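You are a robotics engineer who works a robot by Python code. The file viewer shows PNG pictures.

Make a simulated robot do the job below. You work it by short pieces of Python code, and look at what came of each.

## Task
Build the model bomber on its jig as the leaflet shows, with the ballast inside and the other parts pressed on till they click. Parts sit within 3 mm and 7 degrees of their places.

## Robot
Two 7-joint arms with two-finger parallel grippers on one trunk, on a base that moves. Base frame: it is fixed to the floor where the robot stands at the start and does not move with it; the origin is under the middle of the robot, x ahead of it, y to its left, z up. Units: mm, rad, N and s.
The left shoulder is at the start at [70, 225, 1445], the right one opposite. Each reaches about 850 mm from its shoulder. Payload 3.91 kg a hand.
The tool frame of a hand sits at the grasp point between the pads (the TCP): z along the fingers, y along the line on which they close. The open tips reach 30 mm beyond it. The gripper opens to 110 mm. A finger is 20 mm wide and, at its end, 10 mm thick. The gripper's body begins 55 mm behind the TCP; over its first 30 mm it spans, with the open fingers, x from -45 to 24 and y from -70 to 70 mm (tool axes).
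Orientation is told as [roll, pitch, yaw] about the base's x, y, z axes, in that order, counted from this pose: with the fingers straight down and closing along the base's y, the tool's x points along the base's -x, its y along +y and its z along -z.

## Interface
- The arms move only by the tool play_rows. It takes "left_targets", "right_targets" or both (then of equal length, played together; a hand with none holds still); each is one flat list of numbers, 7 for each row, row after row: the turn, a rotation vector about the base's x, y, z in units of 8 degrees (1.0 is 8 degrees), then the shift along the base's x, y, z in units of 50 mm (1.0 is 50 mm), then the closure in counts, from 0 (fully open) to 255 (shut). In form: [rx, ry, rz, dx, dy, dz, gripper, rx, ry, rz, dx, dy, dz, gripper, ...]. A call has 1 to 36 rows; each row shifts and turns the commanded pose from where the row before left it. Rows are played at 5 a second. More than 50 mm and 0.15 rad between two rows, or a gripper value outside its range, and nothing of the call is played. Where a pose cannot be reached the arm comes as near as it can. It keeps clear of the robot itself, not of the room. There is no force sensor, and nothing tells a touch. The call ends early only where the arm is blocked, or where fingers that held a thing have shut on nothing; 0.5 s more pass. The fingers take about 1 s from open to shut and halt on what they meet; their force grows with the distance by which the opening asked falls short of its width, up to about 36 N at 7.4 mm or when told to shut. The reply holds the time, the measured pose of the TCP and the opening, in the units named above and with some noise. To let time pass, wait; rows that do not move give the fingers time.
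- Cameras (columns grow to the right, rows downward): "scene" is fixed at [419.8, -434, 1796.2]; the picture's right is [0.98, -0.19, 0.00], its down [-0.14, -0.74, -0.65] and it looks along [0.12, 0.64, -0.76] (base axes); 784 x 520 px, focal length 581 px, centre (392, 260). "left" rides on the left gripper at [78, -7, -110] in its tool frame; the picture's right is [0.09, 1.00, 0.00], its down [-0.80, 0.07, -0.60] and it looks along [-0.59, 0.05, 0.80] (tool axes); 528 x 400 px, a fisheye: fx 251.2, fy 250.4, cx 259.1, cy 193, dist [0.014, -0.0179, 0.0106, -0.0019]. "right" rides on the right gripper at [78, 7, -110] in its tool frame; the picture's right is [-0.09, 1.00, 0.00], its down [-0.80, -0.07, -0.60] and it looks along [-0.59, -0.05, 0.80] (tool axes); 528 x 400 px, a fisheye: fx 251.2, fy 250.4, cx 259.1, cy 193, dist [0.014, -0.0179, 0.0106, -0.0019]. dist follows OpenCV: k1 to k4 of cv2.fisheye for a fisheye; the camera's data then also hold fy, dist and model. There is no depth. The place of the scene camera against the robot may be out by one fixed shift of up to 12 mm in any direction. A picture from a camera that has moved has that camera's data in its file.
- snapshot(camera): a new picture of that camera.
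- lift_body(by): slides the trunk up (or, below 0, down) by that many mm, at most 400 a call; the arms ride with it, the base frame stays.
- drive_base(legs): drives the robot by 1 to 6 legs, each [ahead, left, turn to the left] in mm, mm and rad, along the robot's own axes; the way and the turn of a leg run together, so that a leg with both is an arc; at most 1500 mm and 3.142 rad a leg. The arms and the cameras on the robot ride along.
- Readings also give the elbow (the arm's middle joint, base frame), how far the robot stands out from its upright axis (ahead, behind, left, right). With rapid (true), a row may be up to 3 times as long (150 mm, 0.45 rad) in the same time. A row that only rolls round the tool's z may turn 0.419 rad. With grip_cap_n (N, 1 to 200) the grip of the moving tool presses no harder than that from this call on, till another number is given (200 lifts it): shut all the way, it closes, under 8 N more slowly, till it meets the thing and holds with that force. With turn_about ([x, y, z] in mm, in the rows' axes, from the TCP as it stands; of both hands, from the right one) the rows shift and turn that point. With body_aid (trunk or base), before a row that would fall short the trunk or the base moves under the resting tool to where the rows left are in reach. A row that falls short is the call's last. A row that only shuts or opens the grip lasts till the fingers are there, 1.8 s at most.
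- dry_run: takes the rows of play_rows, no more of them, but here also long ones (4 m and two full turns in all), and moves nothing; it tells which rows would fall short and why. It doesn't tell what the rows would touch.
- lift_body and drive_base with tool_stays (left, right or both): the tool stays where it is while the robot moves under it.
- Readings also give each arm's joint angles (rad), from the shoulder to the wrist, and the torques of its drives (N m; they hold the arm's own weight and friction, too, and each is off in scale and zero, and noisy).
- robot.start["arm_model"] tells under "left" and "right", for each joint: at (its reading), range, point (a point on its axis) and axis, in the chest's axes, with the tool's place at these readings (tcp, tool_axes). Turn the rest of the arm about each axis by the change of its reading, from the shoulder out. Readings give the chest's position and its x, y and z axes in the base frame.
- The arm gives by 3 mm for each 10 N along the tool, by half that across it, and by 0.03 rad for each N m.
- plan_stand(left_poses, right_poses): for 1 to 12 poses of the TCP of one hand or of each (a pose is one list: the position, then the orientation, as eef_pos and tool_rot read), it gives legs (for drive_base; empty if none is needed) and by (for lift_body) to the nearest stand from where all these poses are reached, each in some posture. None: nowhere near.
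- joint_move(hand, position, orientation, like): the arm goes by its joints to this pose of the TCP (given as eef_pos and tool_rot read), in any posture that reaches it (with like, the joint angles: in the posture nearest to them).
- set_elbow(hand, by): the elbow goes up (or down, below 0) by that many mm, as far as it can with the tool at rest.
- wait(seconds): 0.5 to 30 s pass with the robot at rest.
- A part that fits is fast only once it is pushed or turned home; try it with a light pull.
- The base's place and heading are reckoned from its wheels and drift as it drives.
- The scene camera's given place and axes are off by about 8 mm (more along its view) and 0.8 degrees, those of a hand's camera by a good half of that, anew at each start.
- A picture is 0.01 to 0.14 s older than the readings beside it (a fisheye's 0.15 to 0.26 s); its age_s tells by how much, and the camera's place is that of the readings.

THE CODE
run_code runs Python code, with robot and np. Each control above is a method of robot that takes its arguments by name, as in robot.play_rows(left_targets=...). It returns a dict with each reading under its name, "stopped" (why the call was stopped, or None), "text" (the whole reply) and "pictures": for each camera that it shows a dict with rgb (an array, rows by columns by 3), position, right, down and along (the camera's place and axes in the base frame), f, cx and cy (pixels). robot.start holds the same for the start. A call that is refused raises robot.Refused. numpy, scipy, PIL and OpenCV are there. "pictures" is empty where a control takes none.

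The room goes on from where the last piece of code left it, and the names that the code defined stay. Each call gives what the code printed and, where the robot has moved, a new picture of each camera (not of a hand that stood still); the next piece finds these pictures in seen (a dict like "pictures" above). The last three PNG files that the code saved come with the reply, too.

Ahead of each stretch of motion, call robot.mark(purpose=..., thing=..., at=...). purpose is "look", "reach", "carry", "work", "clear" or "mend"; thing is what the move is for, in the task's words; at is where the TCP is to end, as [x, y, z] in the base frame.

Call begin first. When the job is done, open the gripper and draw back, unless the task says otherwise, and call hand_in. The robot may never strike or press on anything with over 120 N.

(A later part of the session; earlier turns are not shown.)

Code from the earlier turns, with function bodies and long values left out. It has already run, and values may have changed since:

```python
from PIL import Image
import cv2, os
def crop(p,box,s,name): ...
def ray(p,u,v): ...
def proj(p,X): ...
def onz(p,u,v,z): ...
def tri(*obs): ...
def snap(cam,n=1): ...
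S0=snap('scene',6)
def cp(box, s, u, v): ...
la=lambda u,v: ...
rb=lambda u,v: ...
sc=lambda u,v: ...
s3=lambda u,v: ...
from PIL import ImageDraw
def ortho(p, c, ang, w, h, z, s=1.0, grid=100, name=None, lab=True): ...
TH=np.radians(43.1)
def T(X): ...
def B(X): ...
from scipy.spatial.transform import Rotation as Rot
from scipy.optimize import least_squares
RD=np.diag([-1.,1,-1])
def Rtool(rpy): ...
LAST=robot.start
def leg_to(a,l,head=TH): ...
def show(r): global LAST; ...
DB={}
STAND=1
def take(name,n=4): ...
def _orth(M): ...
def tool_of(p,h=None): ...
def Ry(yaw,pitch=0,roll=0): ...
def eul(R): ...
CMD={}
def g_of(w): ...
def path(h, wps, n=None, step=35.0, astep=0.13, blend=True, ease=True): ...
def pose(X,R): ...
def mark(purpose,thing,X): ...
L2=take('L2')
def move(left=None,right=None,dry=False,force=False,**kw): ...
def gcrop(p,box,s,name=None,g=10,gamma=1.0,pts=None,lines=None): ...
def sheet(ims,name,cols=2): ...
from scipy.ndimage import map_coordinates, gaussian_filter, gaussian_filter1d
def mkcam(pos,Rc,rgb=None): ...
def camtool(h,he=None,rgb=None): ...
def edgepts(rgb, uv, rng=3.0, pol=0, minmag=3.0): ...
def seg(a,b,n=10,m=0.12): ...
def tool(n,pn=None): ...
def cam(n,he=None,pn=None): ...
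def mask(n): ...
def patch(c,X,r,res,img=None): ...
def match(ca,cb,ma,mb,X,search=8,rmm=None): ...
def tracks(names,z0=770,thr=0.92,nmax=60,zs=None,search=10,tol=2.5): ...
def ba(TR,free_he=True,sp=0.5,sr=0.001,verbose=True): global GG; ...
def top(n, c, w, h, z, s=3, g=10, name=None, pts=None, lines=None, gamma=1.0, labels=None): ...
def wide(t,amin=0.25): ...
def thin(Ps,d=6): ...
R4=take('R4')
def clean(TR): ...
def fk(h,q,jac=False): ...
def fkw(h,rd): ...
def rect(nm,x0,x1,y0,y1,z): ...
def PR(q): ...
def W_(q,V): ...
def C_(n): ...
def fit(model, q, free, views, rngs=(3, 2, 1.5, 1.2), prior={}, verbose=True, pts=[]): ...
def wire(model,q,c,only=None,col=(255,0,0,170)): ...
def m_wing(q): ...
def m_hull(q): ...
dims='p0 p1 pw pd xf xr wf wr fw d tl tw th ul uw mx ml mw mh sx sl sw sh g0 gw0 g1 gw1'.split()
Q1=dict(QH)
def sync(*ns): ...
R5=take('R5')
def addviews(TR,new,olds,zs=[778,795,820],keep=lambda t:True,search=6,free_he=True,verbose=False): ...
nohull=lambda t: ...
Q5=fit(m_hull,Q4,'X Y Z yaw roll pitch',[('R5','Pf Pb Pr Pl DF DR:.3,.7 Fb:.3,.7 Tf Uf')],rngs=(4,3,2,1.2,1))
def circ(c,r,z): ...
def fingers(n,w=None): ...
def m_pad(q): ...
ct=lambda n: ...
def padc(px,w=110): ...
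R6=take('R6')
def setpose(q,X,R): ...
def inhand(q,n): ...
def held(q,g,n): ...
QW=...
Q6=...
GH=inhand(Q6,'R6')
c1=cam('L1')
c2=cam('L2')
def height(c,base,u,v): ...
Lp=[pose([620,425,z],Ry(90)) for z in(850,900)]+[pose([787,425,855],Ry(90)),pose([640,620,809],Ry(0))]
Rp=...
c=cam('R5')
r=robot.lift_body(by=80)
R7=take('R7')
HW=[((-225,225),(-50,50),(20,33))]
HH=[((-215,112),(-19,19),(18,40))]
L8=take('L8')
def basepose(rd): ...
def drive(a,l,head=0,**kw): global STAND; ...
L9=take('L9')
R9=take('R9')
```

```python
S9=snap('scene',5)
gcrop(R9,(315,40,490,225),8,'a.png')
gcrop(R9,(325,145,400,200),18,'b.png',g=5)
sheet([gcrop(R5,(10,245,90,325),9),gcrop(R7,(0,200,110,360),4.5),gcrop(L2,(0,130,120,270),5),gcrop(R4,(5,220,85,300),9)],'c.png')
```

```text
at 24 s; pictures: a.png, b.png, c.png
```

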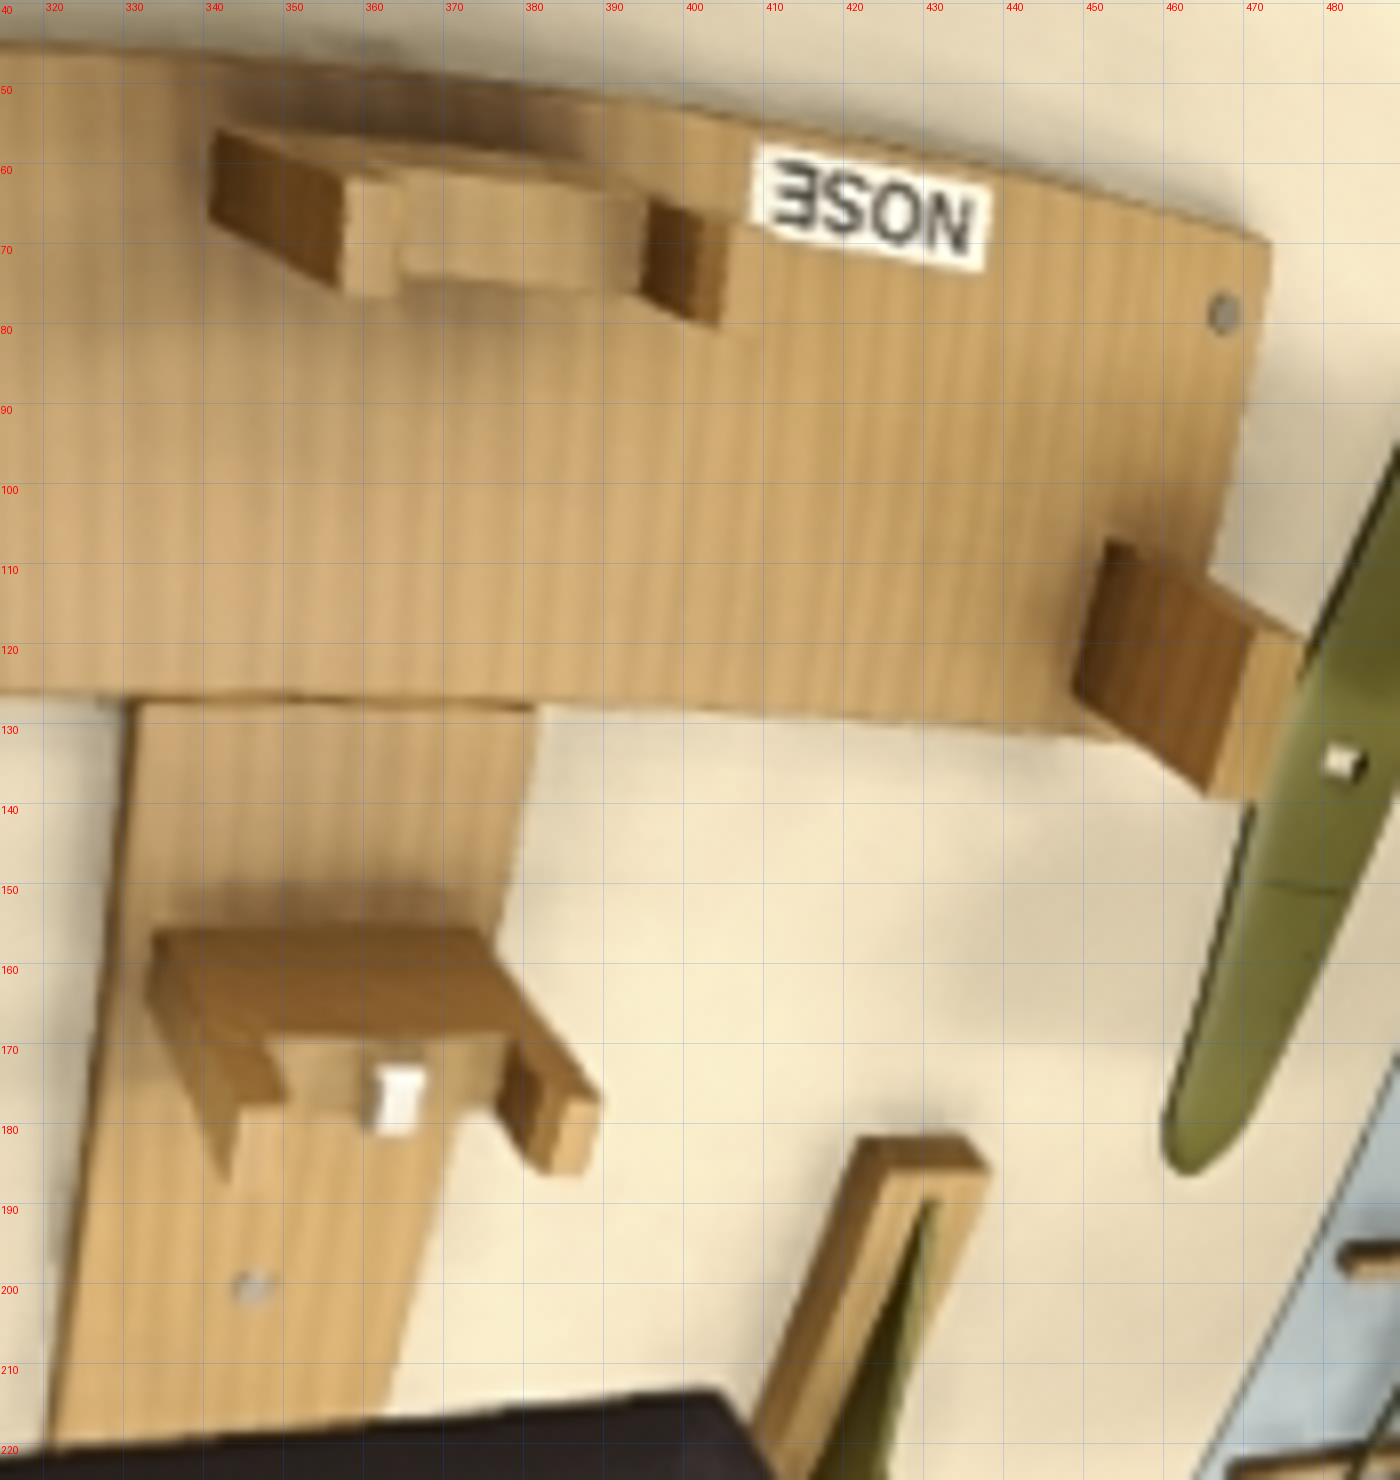

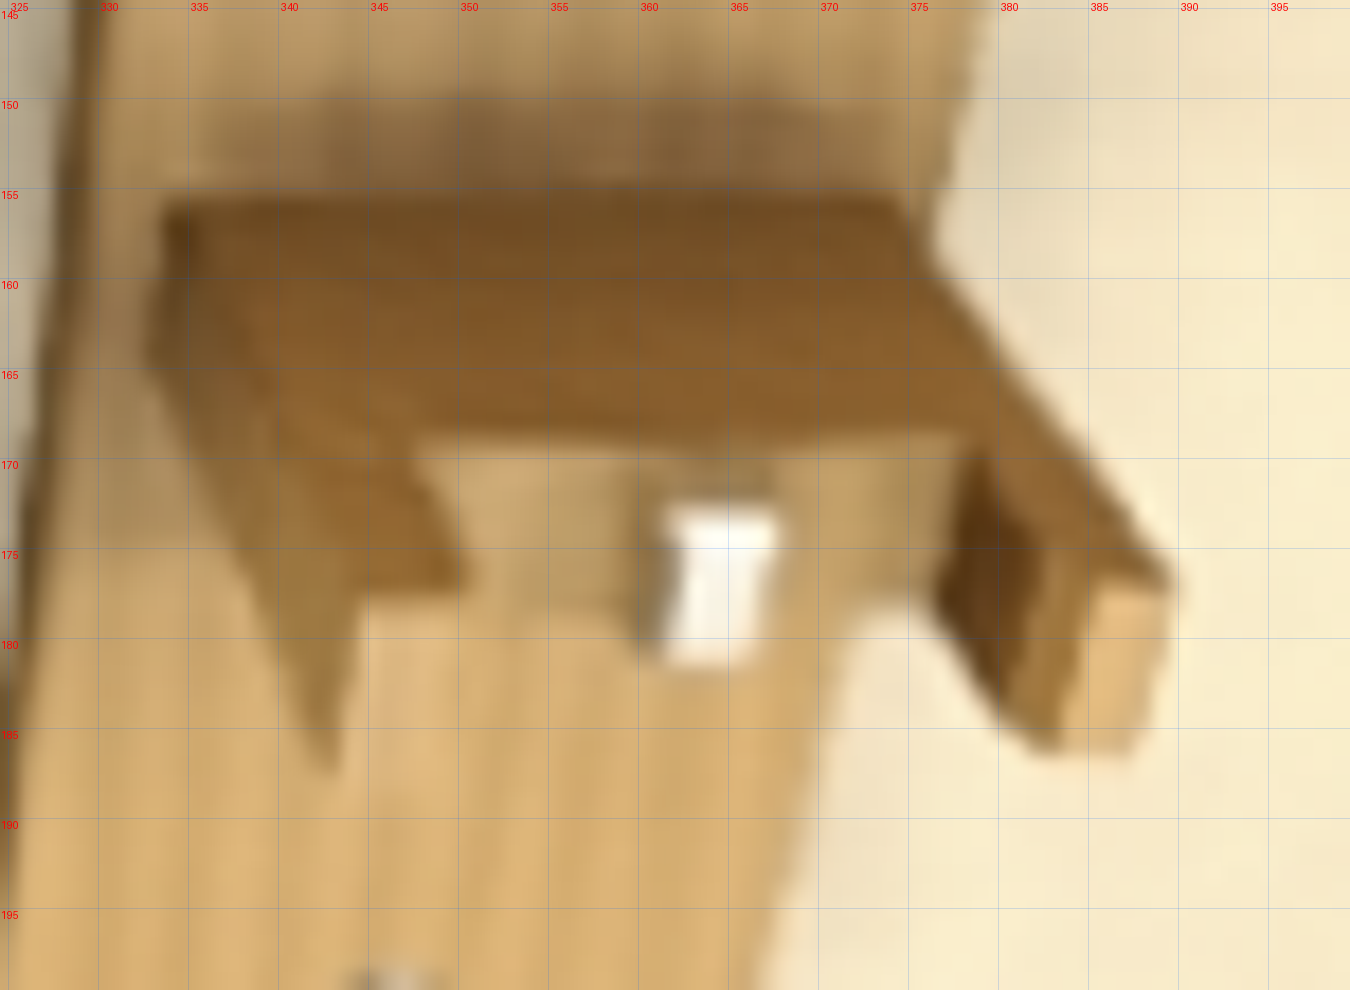

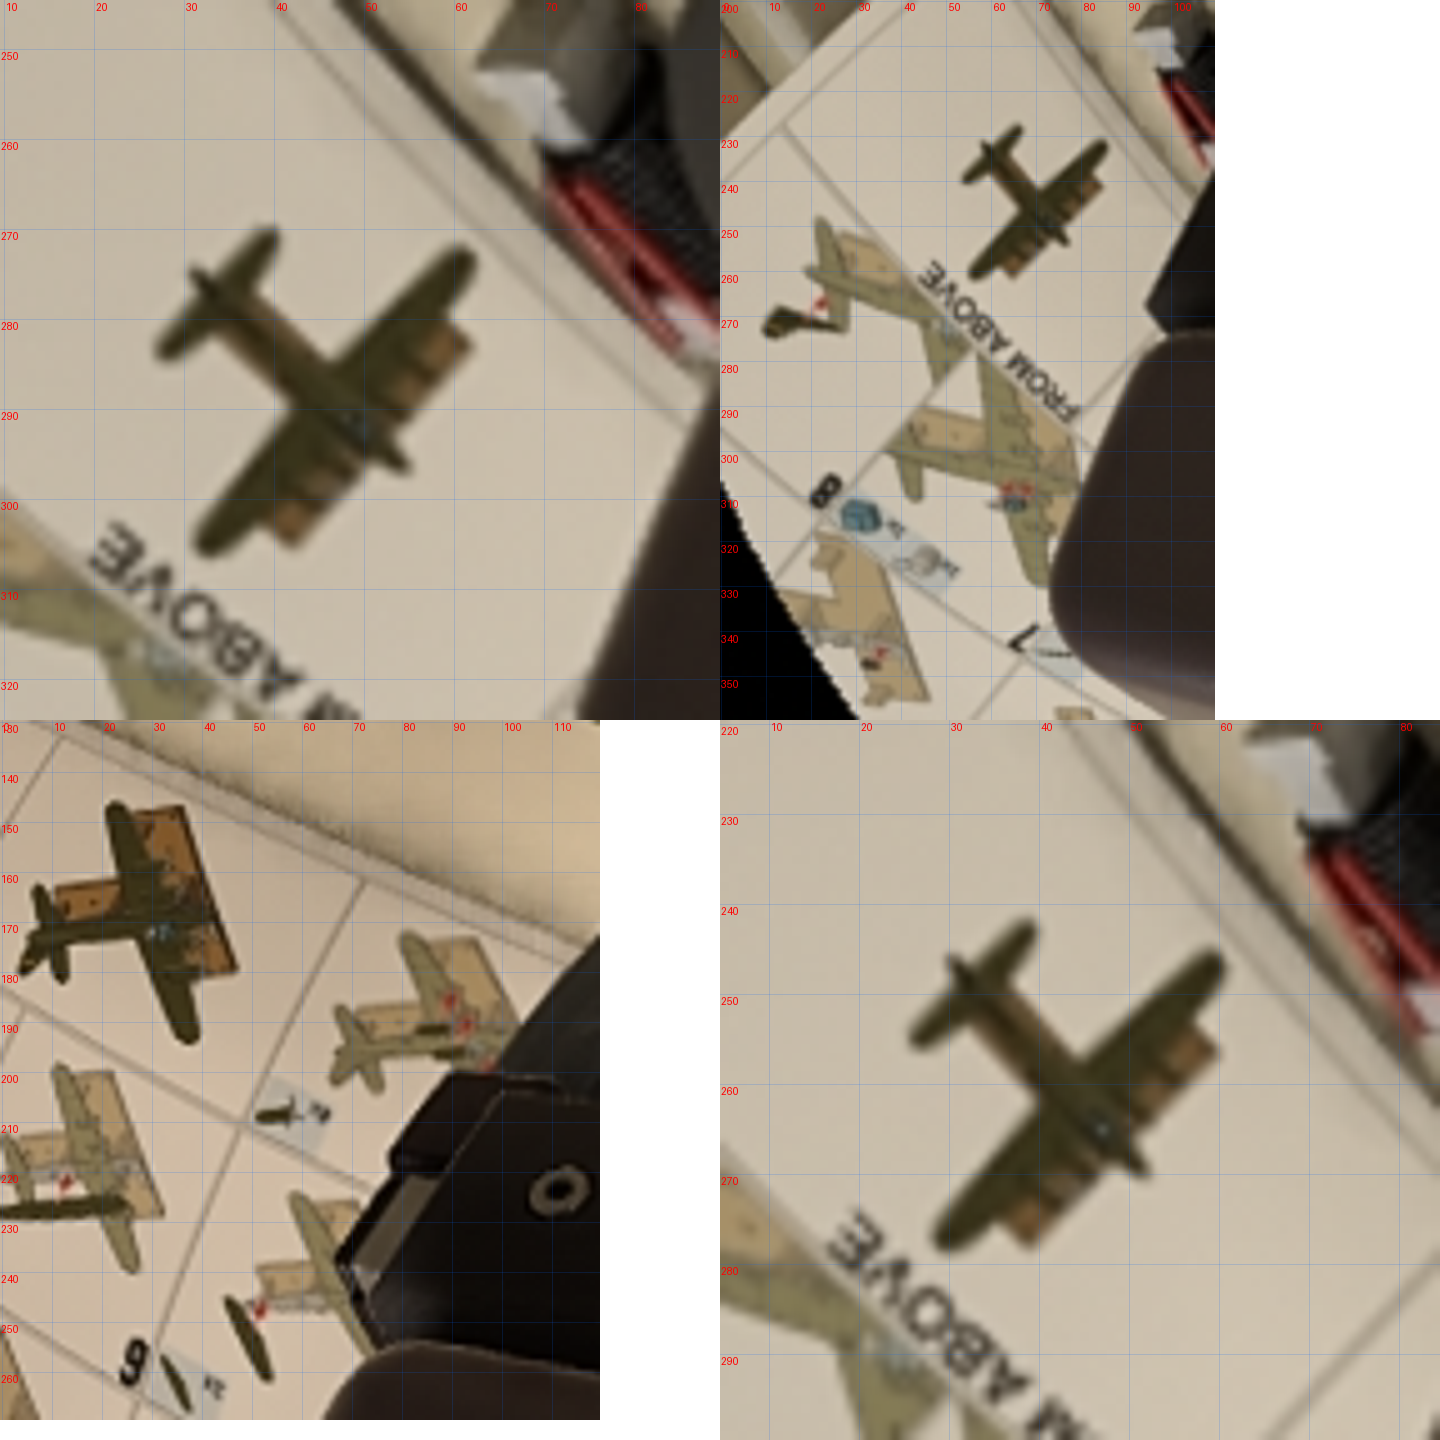

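```python
def box(nm,x0,x1,y0,y1,z0,z1):
    M=rect(nm+'0',x0,x1,y0,y1,z0);M.update(rect(nm+'1',x0,x1,y0,y1,z1))
    for a,x in(('f',x0),('b',x1)):
        for b,y in(('r',y0),('l',y1)): M[nm+'v'+a+b]=((x,y,z0),(x,y,z1))
    return M
def m_jig(q):
    M=box('A',q['ax0'],q['ax1'],-q['aw']/2,q['aw']/2,-q['pt'],0);M.update(box('B',q['ax1'],q['bx1'],-q['bw']/2,q['bw']/2,-q['pt'],0))
    for nm,x,cw,iw,sh in(('M',0,q['cw'],q['iw'],q['sh']),('F',q['fx'],q['fcw'],q['fiw'],q['fsh'])):
        x0,x1=x-q['ct']/2,x+q['ct']/2
        M.update(box(nm,x0,x1,-cw/2,cw/2,0,q['lh']));M.update(rect(nm+'s',x0,x1,-iw/2,iw/2,sh));M.update(rect(nm+'t',x0,x1,-iw/2-q['ch'],iw/2+q['ch'],q['lh']))
    M.update(box('WL',q['wx0'],q['wx1'],q['wy0'],q['wy1'],0,q['wh']));M.update(box('WR',q['wx0'],q['wx1'],-q['wy1'],-q['wy0'],0,q['wh']))
    M.update(box('T',q['tx']-q['tl']/2,q['tx']+q['tl']/2,-q['tw']/2,q['tw']/2,0,q['th']))
    M.update(rect('P',q['px']-q['pl']/2,q['px']+q['pl']/2,-q['pw']/2,q['pw']/2,q['ph']))
    return M
QJ=dict(X=682,Y=424,Z=785,roll=0,pitch=0,yaw=0,ax0=-130,ax1=-42,aw=300,pt=7,bx1=130,bw=60,cw=52,iw=36,sh=30,fx=-113,fcw=50,fiw=34,fsh=30,ct=12,lh=47,ch=2,wx0=-78,wx1=-50,wy0=130,wy1=140,wh=35,tx=110,tl=8,tw=12,th=35,px=0,pl=10,pw=6,ph=34)
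def V(s):
    return eval('lambda q:('+__import__('re').sub(r'([a-z]+[0-9]?)',r"q['\1']",s)+')')
js=[('R9',V(s),u,v) for s,u,v in [('-ct/2,-cw/2,0',333.5,155.6),('-ct/2,cw/2,0',374.3,155.5),('ct/2,-cw/2,0',332.4,165),('-ct/2,-iw/2,sh',347.3,168.6),('-ct/2,iw/2,sh',378,168.5),('ct/2,iw/2,sh',376.2,178.3),
('-ct/2,-cw/2,lh',344.6,178),('ct/2,-cw/2,lh',343.2,188),('-ct/2,cw/2,lh',390,176.7),('ct/2,cw/2,lh',387.7,186.6),('-ct/2,iw/2+ch,lh',385.3,176.8),('ct/2,iw/2+ch,lh',383.5,186.6),
('px-pl/2,-pw/2,ph',362.4,172.7),('px-pl/2,pw/2,ph',367.9,172.7),('px+pl/2,pw/2,ph',366.6,181.5),('px+pl/2,-pw/2,ph',361.4,181.5),
('fx-ct/2,-fcw/2,0',341.7,55.5),('fx+ct/2,-fcw/2,0',340.5,66.6),('fx-ct/2,-fcw/2,lh',357.8,61.8),('fx+ct/2,-fcw/2,lh',357,76.3),('fx-ct/2,fiw/2,fsh',395.6,63.8),('fx+ct/2,fiw/2,fsh',394.5,76.6),('fx-ct/2,fiw/2+ch,lh',405.7,67.3),('fx+ct/2,fiw/2+ch,lh',404.5,80.8),
('wx0,wy0,0',452.8,106.6),('wx1,wy0,0',448.6,126.3),('wx0,wy0,wh',471.4,118),('wx1,wy0,wh',465.3,139.2),('wx0,wy1,wh',477.6,119.3),('wx1,wy1,wh',471.6,139.9),('ax0,aw/2,0',473.6,70),('ax1,-bw/2,0',332,127.5),('ax1,bw/2,0',381.7,128)]]
fj='X Y yaw ax0 ax1 aw bw cw iw sh fx fcw fiw fsh ct lh ch wx0 wx1 wy0 wy1 wh px pl pw ph'
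QJ=fit(m_jig,QJ,fj,[],rngs=(1,),pts=js)
EJ9='A1f:.4,1 A1b:.3,.38 A1b:.62,.88 A1l:0,.5 A0r:0,.9 B1r:0,.6 B0r:0,.6 B1l:0,.2 B1l:.45,.6 M0f Msf Msl M1r Mvbr Mvfl F0r F1r Fsl Ftl Fvbr Fvfr Fsb:.2,1 WL0r WL1r WLvbr WL1l Pf Pb Pr Pl'
QJ=fit(m_jig,QJ,fj+' pt roll pitch',[('R9',EJ9)],rngs=(2,1.2,1),pts=js,prior=dict(roll=.1,pitch=.1))
j1=[('L1',V(s),u,v) for s,u,v in [('ax0,-aw/2,-pt',474.5,101.3),('ax0,-aw/2,0',477.5,103),('wx0,-wy1,0',472,135.7),('wx1,-wy1,0',465.3,150.3),('wx0,-wy1,wh',486,146),('wx1,-wy1,wh',479.5,161.5),('ct/2,-cw/2,lh',501,201.5),('fx-ct/2,-fcw/2,0',515,129),('tx+tl/2,-tw/2,0',465.3,228.6),('tx+tl/2,-tw/2,th',474,239.8),('tx-tl/2,-tw/2,0',467,225.3),('tx-tl/2,tw/2,0',470.8,225.5),('tx-tl/2,tw/2,th',479,237.3),('bx1,-bw/2,-pt',454.3,230.6),('ax1,-bw/2,0',496,164.7)]]
j1+=[('L2',V(s),u,v) for s,u,v in [('ax0,-aw/2,-pt',461.3,150.7),('wx0,wy0,0',496,222),('wx1,wy0,0',489,229.3),('wx0,-wy1,0',449.3,179.7),('wx1,-wy1,0',440.3,191.2),('ax0,aw/2,0',511.5,209.2)]]
QJ1=fit(m_jig,QJ,'X Y Z yaw tx tl tw th bx1',[],rngs=(1,),pts=j1)
QJ1=fit(m_jig,QJ1,'X Y Z yaw tx tl tw th bx1',[('L1','A0r A1r A1f:0,.4 B0r B1r WR0r WR1r WRvbr WRvfr Mvbr Tvbr Tvfl B1b:0,.7 Fvbr:0,.7 Fvfr:0,.7'),('L2','A0r A1r A1f WR0r WR1r WRvbr WRvfr WL0r WLvfr WLvbr Mvbr Fvbr Fvfr')],rngs=(1.5,1),pts=j1)
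gcrop(R9,(200,35,490,225),5,'a.png',g=0,lines=wire(m_jig,QJ,'R9'))
```

```text
X=676.70(0.31) Y=408.54(0.23) yaw=-0.78(0.25) ax0=-124.87(0.91) ax1=-40.39(0.46) aw=299.76(1.90) bw=58.98(1.36) cw=50.59(0.40) iw=35.75(0.63) sh=29.97(0.68) fx=-111.05(0.30) fcw=49.21(1.11) fiw=36.43(1.44) fsh=31.08(1.29) ct=12.13(0.22) lh=46.19(0.48) ch=2.09(0.58) wx0=-74.02(0.74) wx1=-47.84(0.76) wy0=126.06(0.68) wy1=137.36(0.95) wh=35.82(0.65) px=-0.81(0.56) pl=10.80(0.52) pw=6.11(0.67) ph=37.79(0.85)
  pts [[-0.0, 0.0], [-0.1, -0.5], [0.1, -0.2], [-0.1, 0.7], [0.1, 0.0], [-0.3, -0.3], [0.0, 0.2], [-0.2, 0.2], [0.1, 0.0], [-0.2, -0.3], [0.3, 0.0], [-0.4, -0.1], [0.4, 0.1], [0.3, -0.0], [-0.3, -0.2], [-0.4, 0.0], [-0.6, -0.1], [0.2, 0.8], [0.1, 0.0], [0.0, -0.0], [0.1, 0.0], [-0.1, 0.0], [0.2, -0.2], [-0.2, -0.2], [0.2, 0.1], [-0.3, 0.0], [-0.0, 0.1], [0.1, 0.1], [0.0, -0.2], [0.0, -0.1], [0.0, -0.0], [0.4, -0.0], [0.6, 0.1]]
X=676.53(0.16) Y=408.09(0.08) yaw=-1.00(0.09) ax0=-126.45(0.24) ax1=-40.60(0.20) aw=303.92(0.44) bw=59.44(0.22) cw=50.21(0.24) iw=36.25(0.45) sh=30.64(0.35) fx=-110.82(0.17) fcw=49.61(0.49) fiw=36.85(0.90) fsh=30.74(0.80) ct=11.98(0.14) lh=46.29(0.35) ch=1.92(0.42) wx0=-74.21(0.37) wx1=-47.98(0.27) wy0=126.56(0.29) wy1=141.08(0.56) wh=36.04(0.29) px=-0.90(0.26) pl=10.65(0.27) pw=5.59(0.24) ph=38.33(0.37) pt=8.03(0.73) roll=-0.28(0.13) pitch=-0.09(0.12)
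  rms 0.23 off: []
  pts [[-0.2, -0.1], [-0.6, -0.5], [-0.1, -0.4], [-0.4, 0.9], [0.3, 0.3], [-0.1, -0.2], [0.1, 0.1], [-0.2, 0.0], [-0.2, -0.0], [-0.5, -0.4], [0.2, -0.0], [-0.5, -0.2], [0.6, 0.2], [0.0, 0.1], [-0.5, -0.1], [-0.2, 0.0], [-0.8, -0.1], [-0.1, 0.7], [0.2, 0.0], [0.0, -0.2], [0.1, 0.1], [-0.1, -0.1], [0.4, 0.0], [-0.0, -0.2], [-0.0, 0.0], [-0.5, -0.0], [-0.0, 0.1], [0.0, -0.0], [1.7, -0.0], [1.6, -0.0], [0.8, -0.8], [0.0, -0.4], [0.5, -0.1]]
X=680.37(0.36) Y=422.68(1.60) Z=784.81(1.11) yaw=-1.21(0.14) tx=110.57(1.01) tl=7.74(1.21) tw=13.59(2.21) th=34.59(0.91) bx1=128.51(1.32)
  pts [[1.3, -0.1], [1.7, 0.1], [-0.7, -0.3], [-0.4, -0.3], [-0.2, 0.3], [-0.9, 0.2], [0.4, -0.6], [0.1, 0.0], [0.4, -0.1], [-0.3, 0.1], [0.6, 0.5], [0.3, 0.4], [0.2, -0.1], [-0.0, -0.0], [1.2, 0.2], [0.3, 0.2], [-0.5, -0.3], [-0.6, 0.1], [-0.4, -0.2], [-0.8, -0.4], [0.0, 0.0]]
X=680.11(0.12) Y=418.39(0.61) Z=786.51(0.44) yaw=-1.42(0.06) tx=108.85(0.39) tl=8.57(0.85) tw=13.89(1.64) th=35.07(0.95) bx1=124.85(0.54)
  rms 0.47 off: [('L1', 'A0r', -0.44), ('L1', 'A1r', -0.73), ('L1', 'B1r', -0.53), ('L1', 'WR0r', 0.85), ('L1', 'WR1r', 0.94), ('L1', 'WRvfr', 0.6), ('L2', 'A0r', -0.35), ('L2', 'A1r', -0.75), ('L2', 'WR0r', 0.73), ('L2', 'WR1r', 0.82), ('L2', 'WLvfr', 0.51), ('L2', 'WLvbr', 0.47)]
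  pts [[0.7, -0.9], [1.1, -0.7], [-1.3, -0.8], [-1.1, -0.7], [-0.7, -0.1], [-1.5, -0.1], [-0.1, -0.3], [-0.2, -0.2], [-0.2, -0.1], [-0.6, 0.4], [0.2, 0.2], [0.0, 0.1], [0.2, -0.2], [-0.1, -0.9], [0.7, 0.2], [0.1, -0.7], [-0.7, -0.2], [-0.8, 0.2], [-0.7, -0.9], [-1.2, -1.0], [-0.1, 0.1]]
at 24 s; pictures: a.png
```

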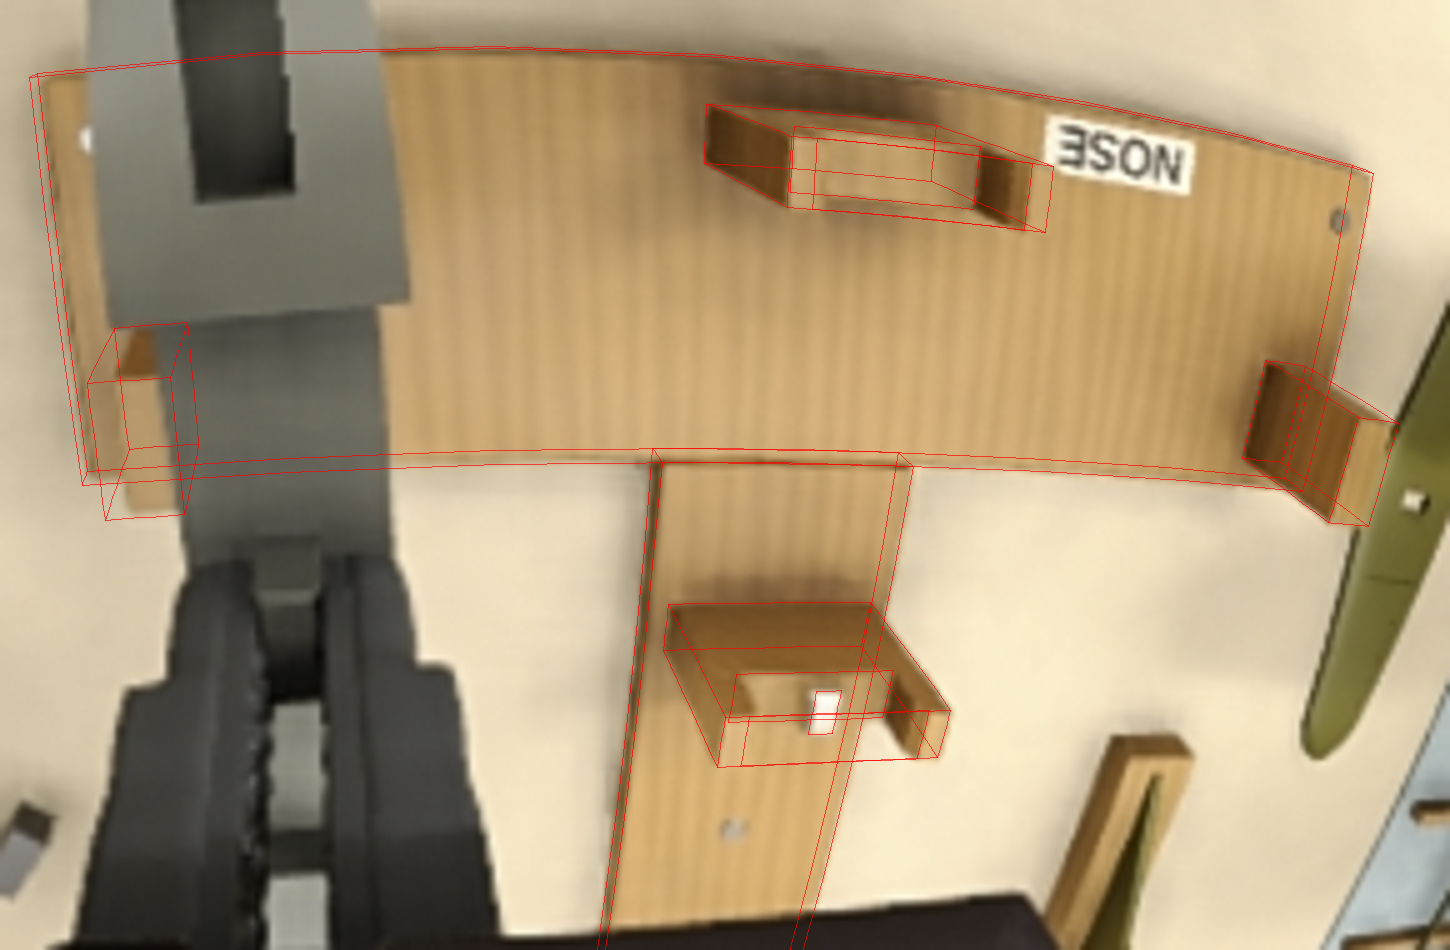

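```python
QJ['Z']=787.
QJ=fit(m_jig,QJ,fj+' pt',[('R9',EJ9.replace('WL1l','')+' A1r:0,.9 WR1f:.35,.7 WR1b:.35,.8')],rngs=(2,1.2,1),pts=js)
# wing outline in its own frame, from L2 / L1
def partview(n,q,x0,x1,y0,y1,z,s=2):
    xs=np.arange(x0,x1,1/s);ys=np.arange(y0,y1,1/s);Xg,Yg=np.meshgrid(xs,ys,indexing='ij')
    c=C_(n);uv=proj(c,W_(q,np.stack([Xg,Yg,np.full_like(Xg,z)],-1))).astype(np.float32)
    return cv2.remap(c['rgb'],uv[...,0],uv[...,1],cv2.INTER_LINEAR),xs,ys
im,xs,ys=partview('L2',QW,-45,45,-235,235,-10)
g=im[...,2].astype(float)<120
for y in(-224,-220,-216,-210,-200,-180,-150,-132,-115,-70,70,115,132,150,180,200,210,216,220,224):
    k=np.where(g[:,np.argmin(abs(ys-y))])[0]
    if len(k): print(y,xs[k[0]],xs[k[-1]],end=' | ')
print()
Q1=fit(m_hull,dict(Q1,Z=794.5),'X Y yaw p0 p1 xf xr g0 g1',[('R1','Pf Pb Pr Pl DF DR GR'),('R2','Pf Pb Pr Pl DF DR GR')],rngs=(2,1.2,1))
im,xs,ys=partview('R1',Q1,-120,220,-25,25,0,4);im2,_,_=partview('R2',Q1,-120,220,-25,25,0,4)
I=Image.fromarray(np.concatenate([im.transpose(1,0,2),im2.transpose(1,0,2)]));d=ImageDraw.Draw(I,'RGBA')
for x in range(-120,220,10): d.line([((x+120)*4,0),((x+120)*4,400)],fill=(0,0,255,50));d.text(((x+120)*4+1,0),str(x),fill='red')
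I.save('a.png')
top('R9',(640,615),90,200,781,6,10,'b.png')
```

```text
X=675.49(0.13) Y=407.45(0.07) yaw=-1.17(0.04) ax0=-125.61(0.22) ax1=-40.46(0.18) aw=299.37(0.25) bw=58.80(0.20) cw=49.97(0.21) iw=35.89(0.42) sh=30.18(0.30) fx=-109.96(0.15) fcw=50.13(0.26) fiw=35.94(0.84) fsh=30.14(0.75) ct=11.88(0.13) lh=45.76(0.25) ch=1.81(0.41) wx0=-73.69(0.23) wx1=-48.17(0.20) wy0=125.17(0.24) wy1=136.59(0.62) wh=35.73(0.28) px=-0.77(0.24) pl=10.56(0.27) pw=5.53(0.23) ph=37.68(0.27) pt=0.15(0.56)
  rms 0.20 off: []
  pts [[-0.1, -0.1], [-0.4, -0.4], [-0.1, -0.3], [-0.3, 0.8], [0.3, 0.3], [-0.1, -0.2], [0.2, 0.0], [-0.1, -0.0], [-0.1, 0.0], [-0.4, -0.4], [0.2, 0.0], [-0.6, -0.2], [0.6, 0.2], [0.0, 0.1], [-0.5, -0.1], [-0.2, 0.0], [-0.7, -0.1], [-0.0, 0.7], [0.2, -0.0], [-0.0, -0.3], [0.1, 0.2], [-0.2, 0.0], [0.4, 0.1], [-0.1, -0.1], [-0.1, 0.3], [-0.6, -0.1], [-0.1, 0.4], [0.0, -0.1], [-0.0, 0.1], [0.0, -0.2], [0.5, -0.6], [0.4, -0.6], [0.7, -0.1]]
-220 4.0 11.5 | -216 -2.5 18.5 | -210 -7.5 23.5 | -200 -13.0 27.5 | -180 -16.0 29.0 | -150 -20.0 31.0 | -132 -23.0 32.0 | -115 -25.0 33.0 | -70 -31.0 36.0 | 70 -30.5 36.0 | 115 -24.5 33.0 | 132 -22.0 32.0 | 150 -19.5 31.5 | 180 -15.0 30.0 | 200 -45.0 29.0 | 210 -45.0 25.0 | 216 -45.0 20.0 | 220 -45.0 15.0 | 224 -45.0 -14.0 | 
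X=502.66(1.13) Y=-521.55(8.12) yaw=83.07(0.48) p0=-76.85(8.18) p1=-54.04(8.18) xf=-40.87(8.18) xr=39.76(8.18) g0=146.15(20.00) g1=188.35(8.18)
  rms 0.17 off: []
at 24 s; pictures: a.png, b.png
```

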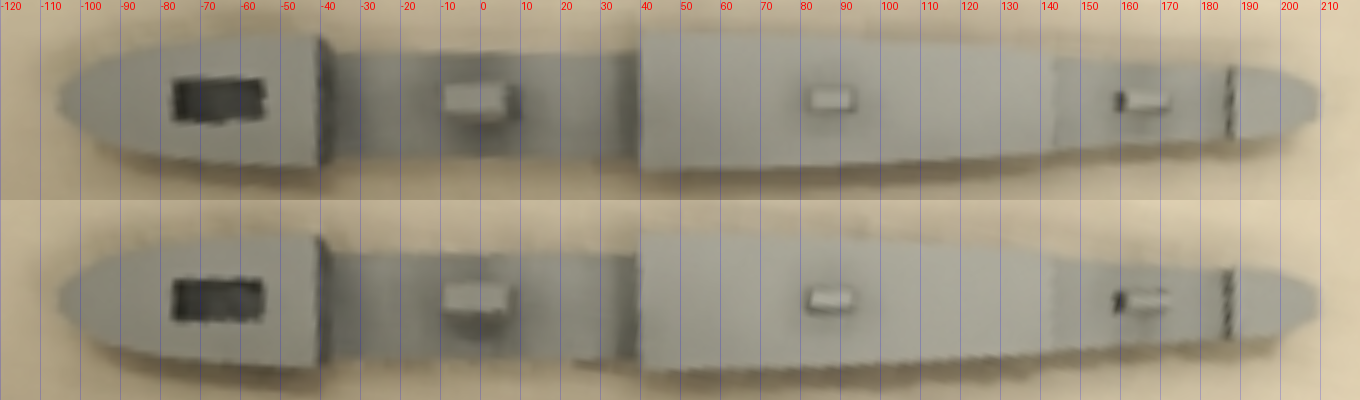

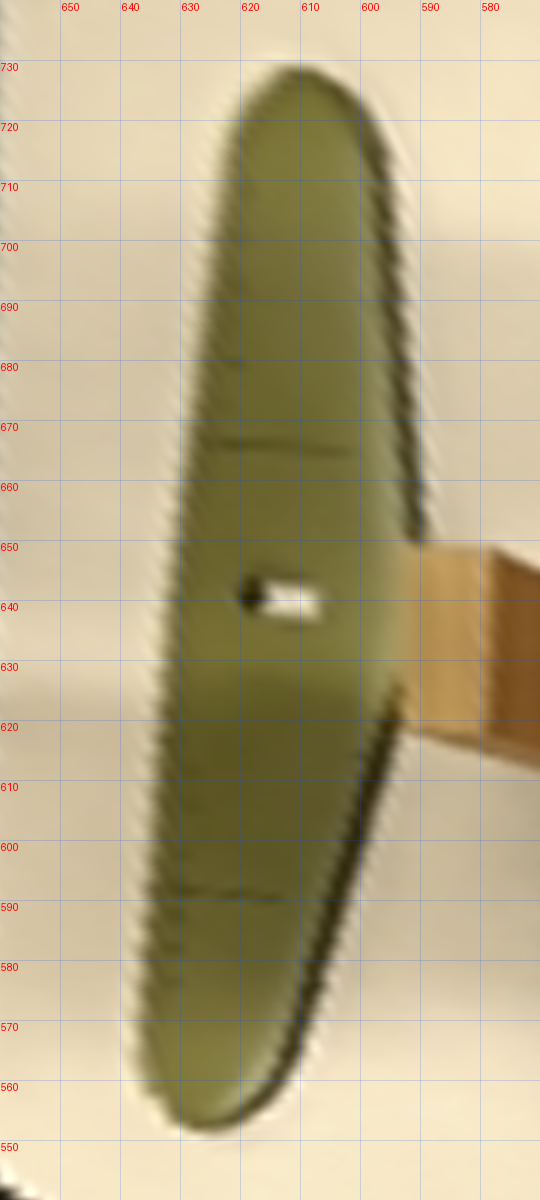

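```python
QJ['pt']=8
HULLW=np.array([(-105,1.5),(-100,6),(-90,11),(-80,13.7),(-60,16.3),(-40,17),(40,17),(70,16.5),(100,15.2),(144,12.2),(188,8.5),(200,7.5),(210,3)])
WING=np.array([(0,-40,40),(17,-38,39),(70,-30.5,35.7),(132,-22,31.8),(180,-15.5,29.2),(200,-12.5,27.5),(210,-6,23),(217,0,16),(220,7,9)])
TAIL=np.array([(0,-21.5,21.5),(72,-9,19),(80,-5,17),(86,2,13),(88,6,8)])
def wpoly(Wg,x0=0): 
    h=[(a+x0,y) for y,a,b in Wg]+[(b+x0,y) for y,a,b in Wg[::-1]];return np.array(h+[(x,-y) for x,y in h[::-1]])
plane=[np.array(list(HULLW)+[(x,-y) for x,y in HULLW[::-1]]),wpoly(WING),wpoly(TAIL,166)]
for x,y in((-22,44),(-22,-44),(-15,94),(-15,-94)): plane.append(np.array([(x-40,y-9),(x+10,y-9),(x+10,y+9),(x-40,y+9)]))
plate=[np.array([(-125.5,-150),(-40.5,-150),(-40.5,-29.5),(125,-29.5),(125,29.5),(-40.5,29.5),(-40.5,150),(-125.5,150)])]
from scipy.ndimage import distance_transform_edt as edt
def sdf(polys):
    m=np.zeros((1600,1600),np.uint8)
    for p in polys: cv2.fillPoly(m,[np.int32(np.round((p+400)*2*16))],1,shift=4)
    return ((edt(1-m)-edt(m))/2+0.25).astype(np.float32)
SP,SJ=sdf(plane),sdf(plate)
def topfit(p,nose,tail,tipA,tipB,off0=55,show=None):
    c=p;un=lambda u,v:ray(c,u,v)[1]
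    ctr=np.mean([nose,tail,tipA,tipB],0);d0=un(*ctr)
    nrm=B([-np.sin(np.radians(70)),0,np.cos(np.radians(70))]);e1=B([0,-1,0]);e2=np.cross(nrm,e1)
    def pl(u,v):
        d=un(u,v);X=d*(d0@nrm)/(d@nrm)-d0;return np.array([X@e1,X@e2])*c['f']
    src=np.array([pl(*q) for q in(nose,tail,tipA,tipB)]);dst=np.array([(-107,0),(212,0),(8,222),(8,-222)])
    A=np.linalg.lstsq(np.c_[src,np.ones(4)],dst,rcond=None)[0]
    u0,v0=np.int32(ctr)-28;S=3;us=u0+(np.arange(57*S)-1)/S;vs=v0+(np.arange(57*S)-1)/S
    G=np.array([[pl(u,v) for u in us[::10]] for v in vs[::10]]);ii=np.arange(57*S)/10;I,J=np.meshgrid(ii,ii,indexing='ij')
    G=np.stack([map_coordinates(G[...,k],[I,J],order=1) for k in(0,1)]+[np.ones_like(I)],-1)
    img=p['rgb'][v0:v0+57,u0:u0+57].astype(float)
    look=lambda Sd,XY:map_coordinates(Sd,[(XY[...,1]+400)*2,(XY[...,0]+400)*2],order=1,mode='nearest')
    XY=(G@A)[1::S,1::S];m=(np.minimum(look(SP,XY),look(SJ,XY-[off0,0]))<24)
    def rend(x):
        XY=G@x[:6].reshape(3,2);a=look(SP,XY);b=look(SJ,(XY-[52,0])*x[7]+[52,0]-[x[6],0]);st=lambda d:np.clip(.5-d/3,0,1)
        pa=st(a-x[8]);pb=st(b-x[8]);pi=st(b+x[10]);L=[pa,(1-pa)*pi,(1-pa)*(pb-pi),(1-pa)*(1-pb)]
        L=[gaussian_filter(l,abs(x[9])*S) for l in L];L=[(l+x[11]*(l-gaussian_filter(l,1.2*S)))[1::S,1::S] for l in L]
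        D=np.stack([L[0]+L[2],L[1],L[3]],-1);col=np.linalg.lstsq(D[m],img[m],rcond=None)[0];return D@col
    f=lambda x:np.r_[((rend(x)-img)[m]@np.array([[.3,.15],[.59,-.15],[.11,0]])).ravel()/5,(x[7]-1.02)/0.03,(x[10]-1)/2]
    s=least_squares(f,np.r_[A.ravel(),off0,1.02,2,.6,1,0.1],diff_step=None,x_scale=[.1,.1,.1,.1,1,1,1,.01,1,.1,1,.1],loss='soft_l1')
    sd=np.sqrt(np.diag(np.linalg.pinv(s.jac.T@s.jac)))
    print('off %.1f (%.1f) persp %.3f stroke %.1f blur %.2f in %.1f sharp %.2f rms %.2f'%(s.x[6],sd[6],*s.x[7:],np.sqrt(np.mean(s.fun**2))),'aniso',np.linalg.svd(s.x[:4].reshape(2,2))[1])
    return Image.fromarray(np.clip(np.concatenate([img,rend(s.x)],1),0,255).astype(np.uint8)).resize((57*12,57*6),Image.BICUBIC)
ims=[topfit(R5,(55,297),(30.6,274),(62,272.5),(31.5,306)),topfit(R4,(52,270),(30,245.7),(60,245.5),(28.7,278)),topfit(R7,(77,254),(57.5,231),(85.5,231),(55,261.5)),topfit(S0,(587,299),(609,311),(598.5,290.5),(585,318))]
sheet(ims,'a.png')
```

```text
off 61.0 (0.6) persp 1.003 stroke 0.9 blur 0.71 in 5.9 sharp 0.27 rms 0.94 aniso [10.413  9.477]
off 58.3 (0.6) persp 1.021 stroke 0.6 blur 0.72 in 7.0 sharp 0.26 rms 1.00 aniso [10.324  9.495]
off 59.9 (0.5) persp 1.005 stroke 0.8 blur 0.71 in 6.4 sharp 0.26 rms 1.02 aniso [10.939 10.066]
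off 60.5 (0.3) persp 0.993 stroke 1.3 blur 0.36 in 1.7 sharp 0.52 rms 1.65 aniso [13.917 12.969]
at 24 s; pictures: a.png
```

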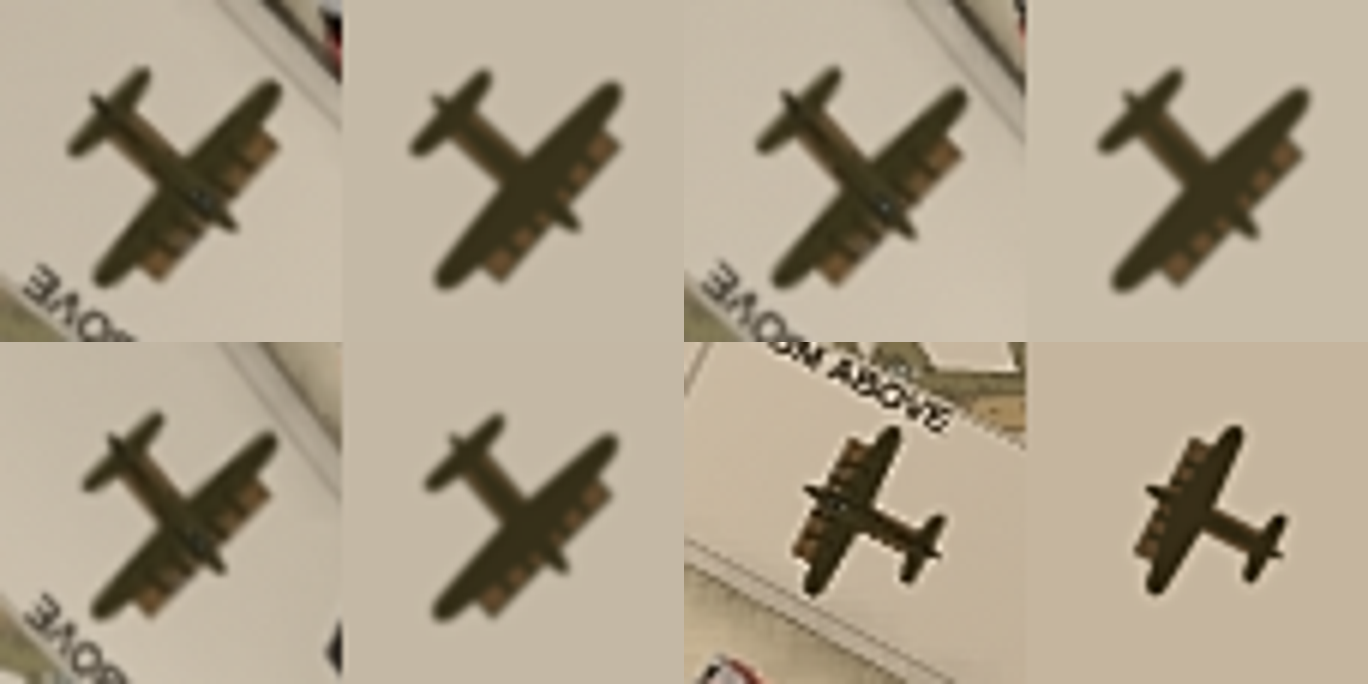

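```python
QH=dict(Q6);QH.update(p0=-76.4,p1=-53.6,pw=10.7,pd=10,xf=-40.3,xr=40.3,wf=33.6,wr=33.6,fw=25.5,d=10,tl=14,tw=6.3,th=6,ul=16,uw=8,mx=88,ml=10,mw=4.5,mh=6,sx=166,sl=10,sw=4,sh=5,g0=144,g1=188,gw0=24.4,gw1=17)
EH='Pf Pb Pr Pl DF DR:.42,.58 Fb:.42,.58 Tf Uf Fr:.1,.3 Fl:.1,.3'
q=fit(m_hull,dict(QH,**{k:Q5[k] for k in('X','Y','yaw')},Z=794),'X Y Z yaw pitch roll p0 p1 pw fw th tl ul d',[('R4','Pf Pb Pr Pl DF DR:.1,1 Fb:.1,1 Tf Uf Fr:.1,.6 Fl:.1,.9'),('R5','Pf Pb Pr Pl DF DR:.3,.7 Fb:.3,.7 Tf Uf Fr:.1,.3 Fl:.1,.3')],rngs=(3,2,1.2,1),prior=dict(roll=.3,pitch=.2))
for k in 'p0 p1 pw fw th tl ul'.split(): QH[k]=q[k]
q=fit(m_hull,held(QH,GH,'R9'),'X Y Z yaw roll pitch',[('R9',EH)],rngs=(3,2,1.2,1),prior=dict(roll=.3,yaw=.4));GH=inhand(q,'R9')
def tool_for(qref,Xrel,g,Rrel=np.eye(3)):
    X,R=PR(qref);Xp=X+R@np.array(Xrel,float);Rt=R@Rrel@g[1].T;return Xp-Rt@g[0],Rt
QJ.update(roll=0,pitch=0)
X,R=tool_for(QJ,(-60,0,69),GH);print(X,eul(R))
sync('R9','L9')
move(right=[([X[0],X[1]-15,900],R,None),(X,R,None)],dry=True)
```

```text
X=519.02(0.08) Y=-593.26(0.12) Z=793.71(0.31) yaw=80.66(0.16) pitch=-0.47(0.20) roll=-0.12(0.29) p0=21.67(0.18) p1=-22.60(0.15) pw=11.88(0.21) fw=27.53(0.13) th=4.70(0.85) tl=12.19(0.77) ul=15.44(0.24) d=10.63(0.22)
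  rms 0.37 off: [('R4', 'Pl', -0.67), ('R4', 'DR', -0.42), ('R5', 'Pr', -0.6), ('R5', 'Fr', -0.4)]
X=611.59(0.22) Y=304.71(0.08) Z=892.30(0.44) yaw=2.64(0.29) roll=-0.93(0.75) pitch=0.71(0.35)
  rms 0.45 off: [('R9', 'Pf', -1.06), ('R9', 'DR', -0.44), ('R9', 'Uf', 0.5), ('R9', 'Fl', -0.51)]
in hand: origin [ 4.1   0.93 21.52] rpy [-0.78  0.54  1.72]
[619.339 407.254 877.537] [ 0.793 -0.521 -2.891]
sync right [-0.87 -2.91 -1.19] [-0.16  0.15  0.29]
sync left [-3.16  1.01 -1.44] [-0.03  0.02  0.19]
5 rows: every row is in reach
at 24 s; pictures: scene
```

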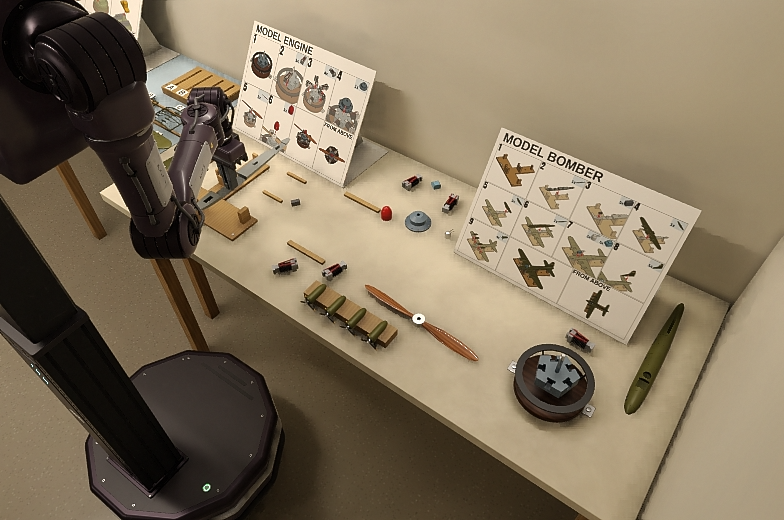

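```python
k=80.6/(Q6['xr']-Q6['xf']);QH=dict(Q6)
for d_ in dims: QH[d_]*=k
x0=(QH['xf']+QH['xr'])/2
for d_ in('p0','p1','xf','xr'): QH[d_]-=x0
QH.update(d=10,mx=88,ml=10,mw=4.5,mh=6,sx=166,sl=10,sw=4,sh=5,g0=144,g1=188,gw0=24.4,gw1=17)
print({d_:round(QH[d_],2) for d_ in dims})
GH=(np.array([3.3,-0.2,22.0]),RD.copy())
q=fit(m_hull,held(QH,GH,'R9'),'X Y Z yaw roll pitch',[('R9',EH)],rngs=(3,2,1.2,1),prior=dict(roll=.3,yaw=.4,X=3,Y=3,Z=3,pitch=1));GH=inhand(q,'R9')
q=fit(m_hull,q,'X Y Z yaw roll pitch p0 p1 pw fw th ul',[('R9',EH)],rngs=(1.2,1),prior=dict(roll=.3,yaw=.4,X=3,Y=3,Z=3,pitch=1,p0=.5,p1=.5,th=1,ul=1));GH=inhand(q,'R9')
sheet([gcrop(R9,(200,0,310,230),6,gamma=.7,lines=wire(m_hull,q,'R9')),gcrop(R6,(200,0,310,230),6,gamma=.7,g=0,lines=wire(m_hull,q,'R9'))],'a.png')
X,R=tool_for(QJ,(-60,0,69),GH);print(X,eul(R))
```

```text
{'p0': np.float64(-76.6), 'p1': np.float64(-53.79), 'pw': np.float64(10.62), 'pd': np.float64(9.36), 'xf': np.float64(-40.3), 'xr': np.float64(40.3), 'wf': np.float64(33.45), 'wr': np.float64(32.93), 'fw': np.float64(25.83), 'd': 10, 'tl': np.float64(13.93), 'tw': np.float64(6.65), 'th': np.float64(5.94), 'ul': np.float64(16.41), 'uw': np.float64(8.03), 'mx': 88, 'ml': 10, 'mw': 4.5, 'mh': 6, 'sx': 166, 'sl': 10, 'sw': 4, 'sh': 5, 'g0': 144, 'gw0': 24.4, 'g1': 188, 'gw1': 17}
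X=611.81(0.08) Y=304.05(0.24) Z=892.20(0.21) yaw=1.24(0.22) roll=-0.05(0.32) pitch=0.67(0.23)
  rms 0.33 off: [('R9', 'DF', 0.35), ('R9', 'Fr', -1.28), ('R9', 'Fl', 0.44)]
in hand: origin [ 3.89  0.27 21.61] rpy [0.11 0.51 0.32]
X=611.47(0.37) Y=303.74(0.13) Z=892.84(0.92) yaw=0.95(0.13) roll=-0.11(0.28) pitch=0.73(0.63) p0=-76.11(0.37) p1=-53.57(0.15) pw=10.65(0.16) fw=27.10(0.25) th=6.16(0.47) ul=16.52(0.26)
  rms 0.19 off: []
in hand: origin [ 4.23 -0.05 20.98] rpy [0.05 0.57 0.02]
[619.522 408.658 877.02 ] [-0.052 -0.574 -1.191]
at 24 s; pictures: a.png
```

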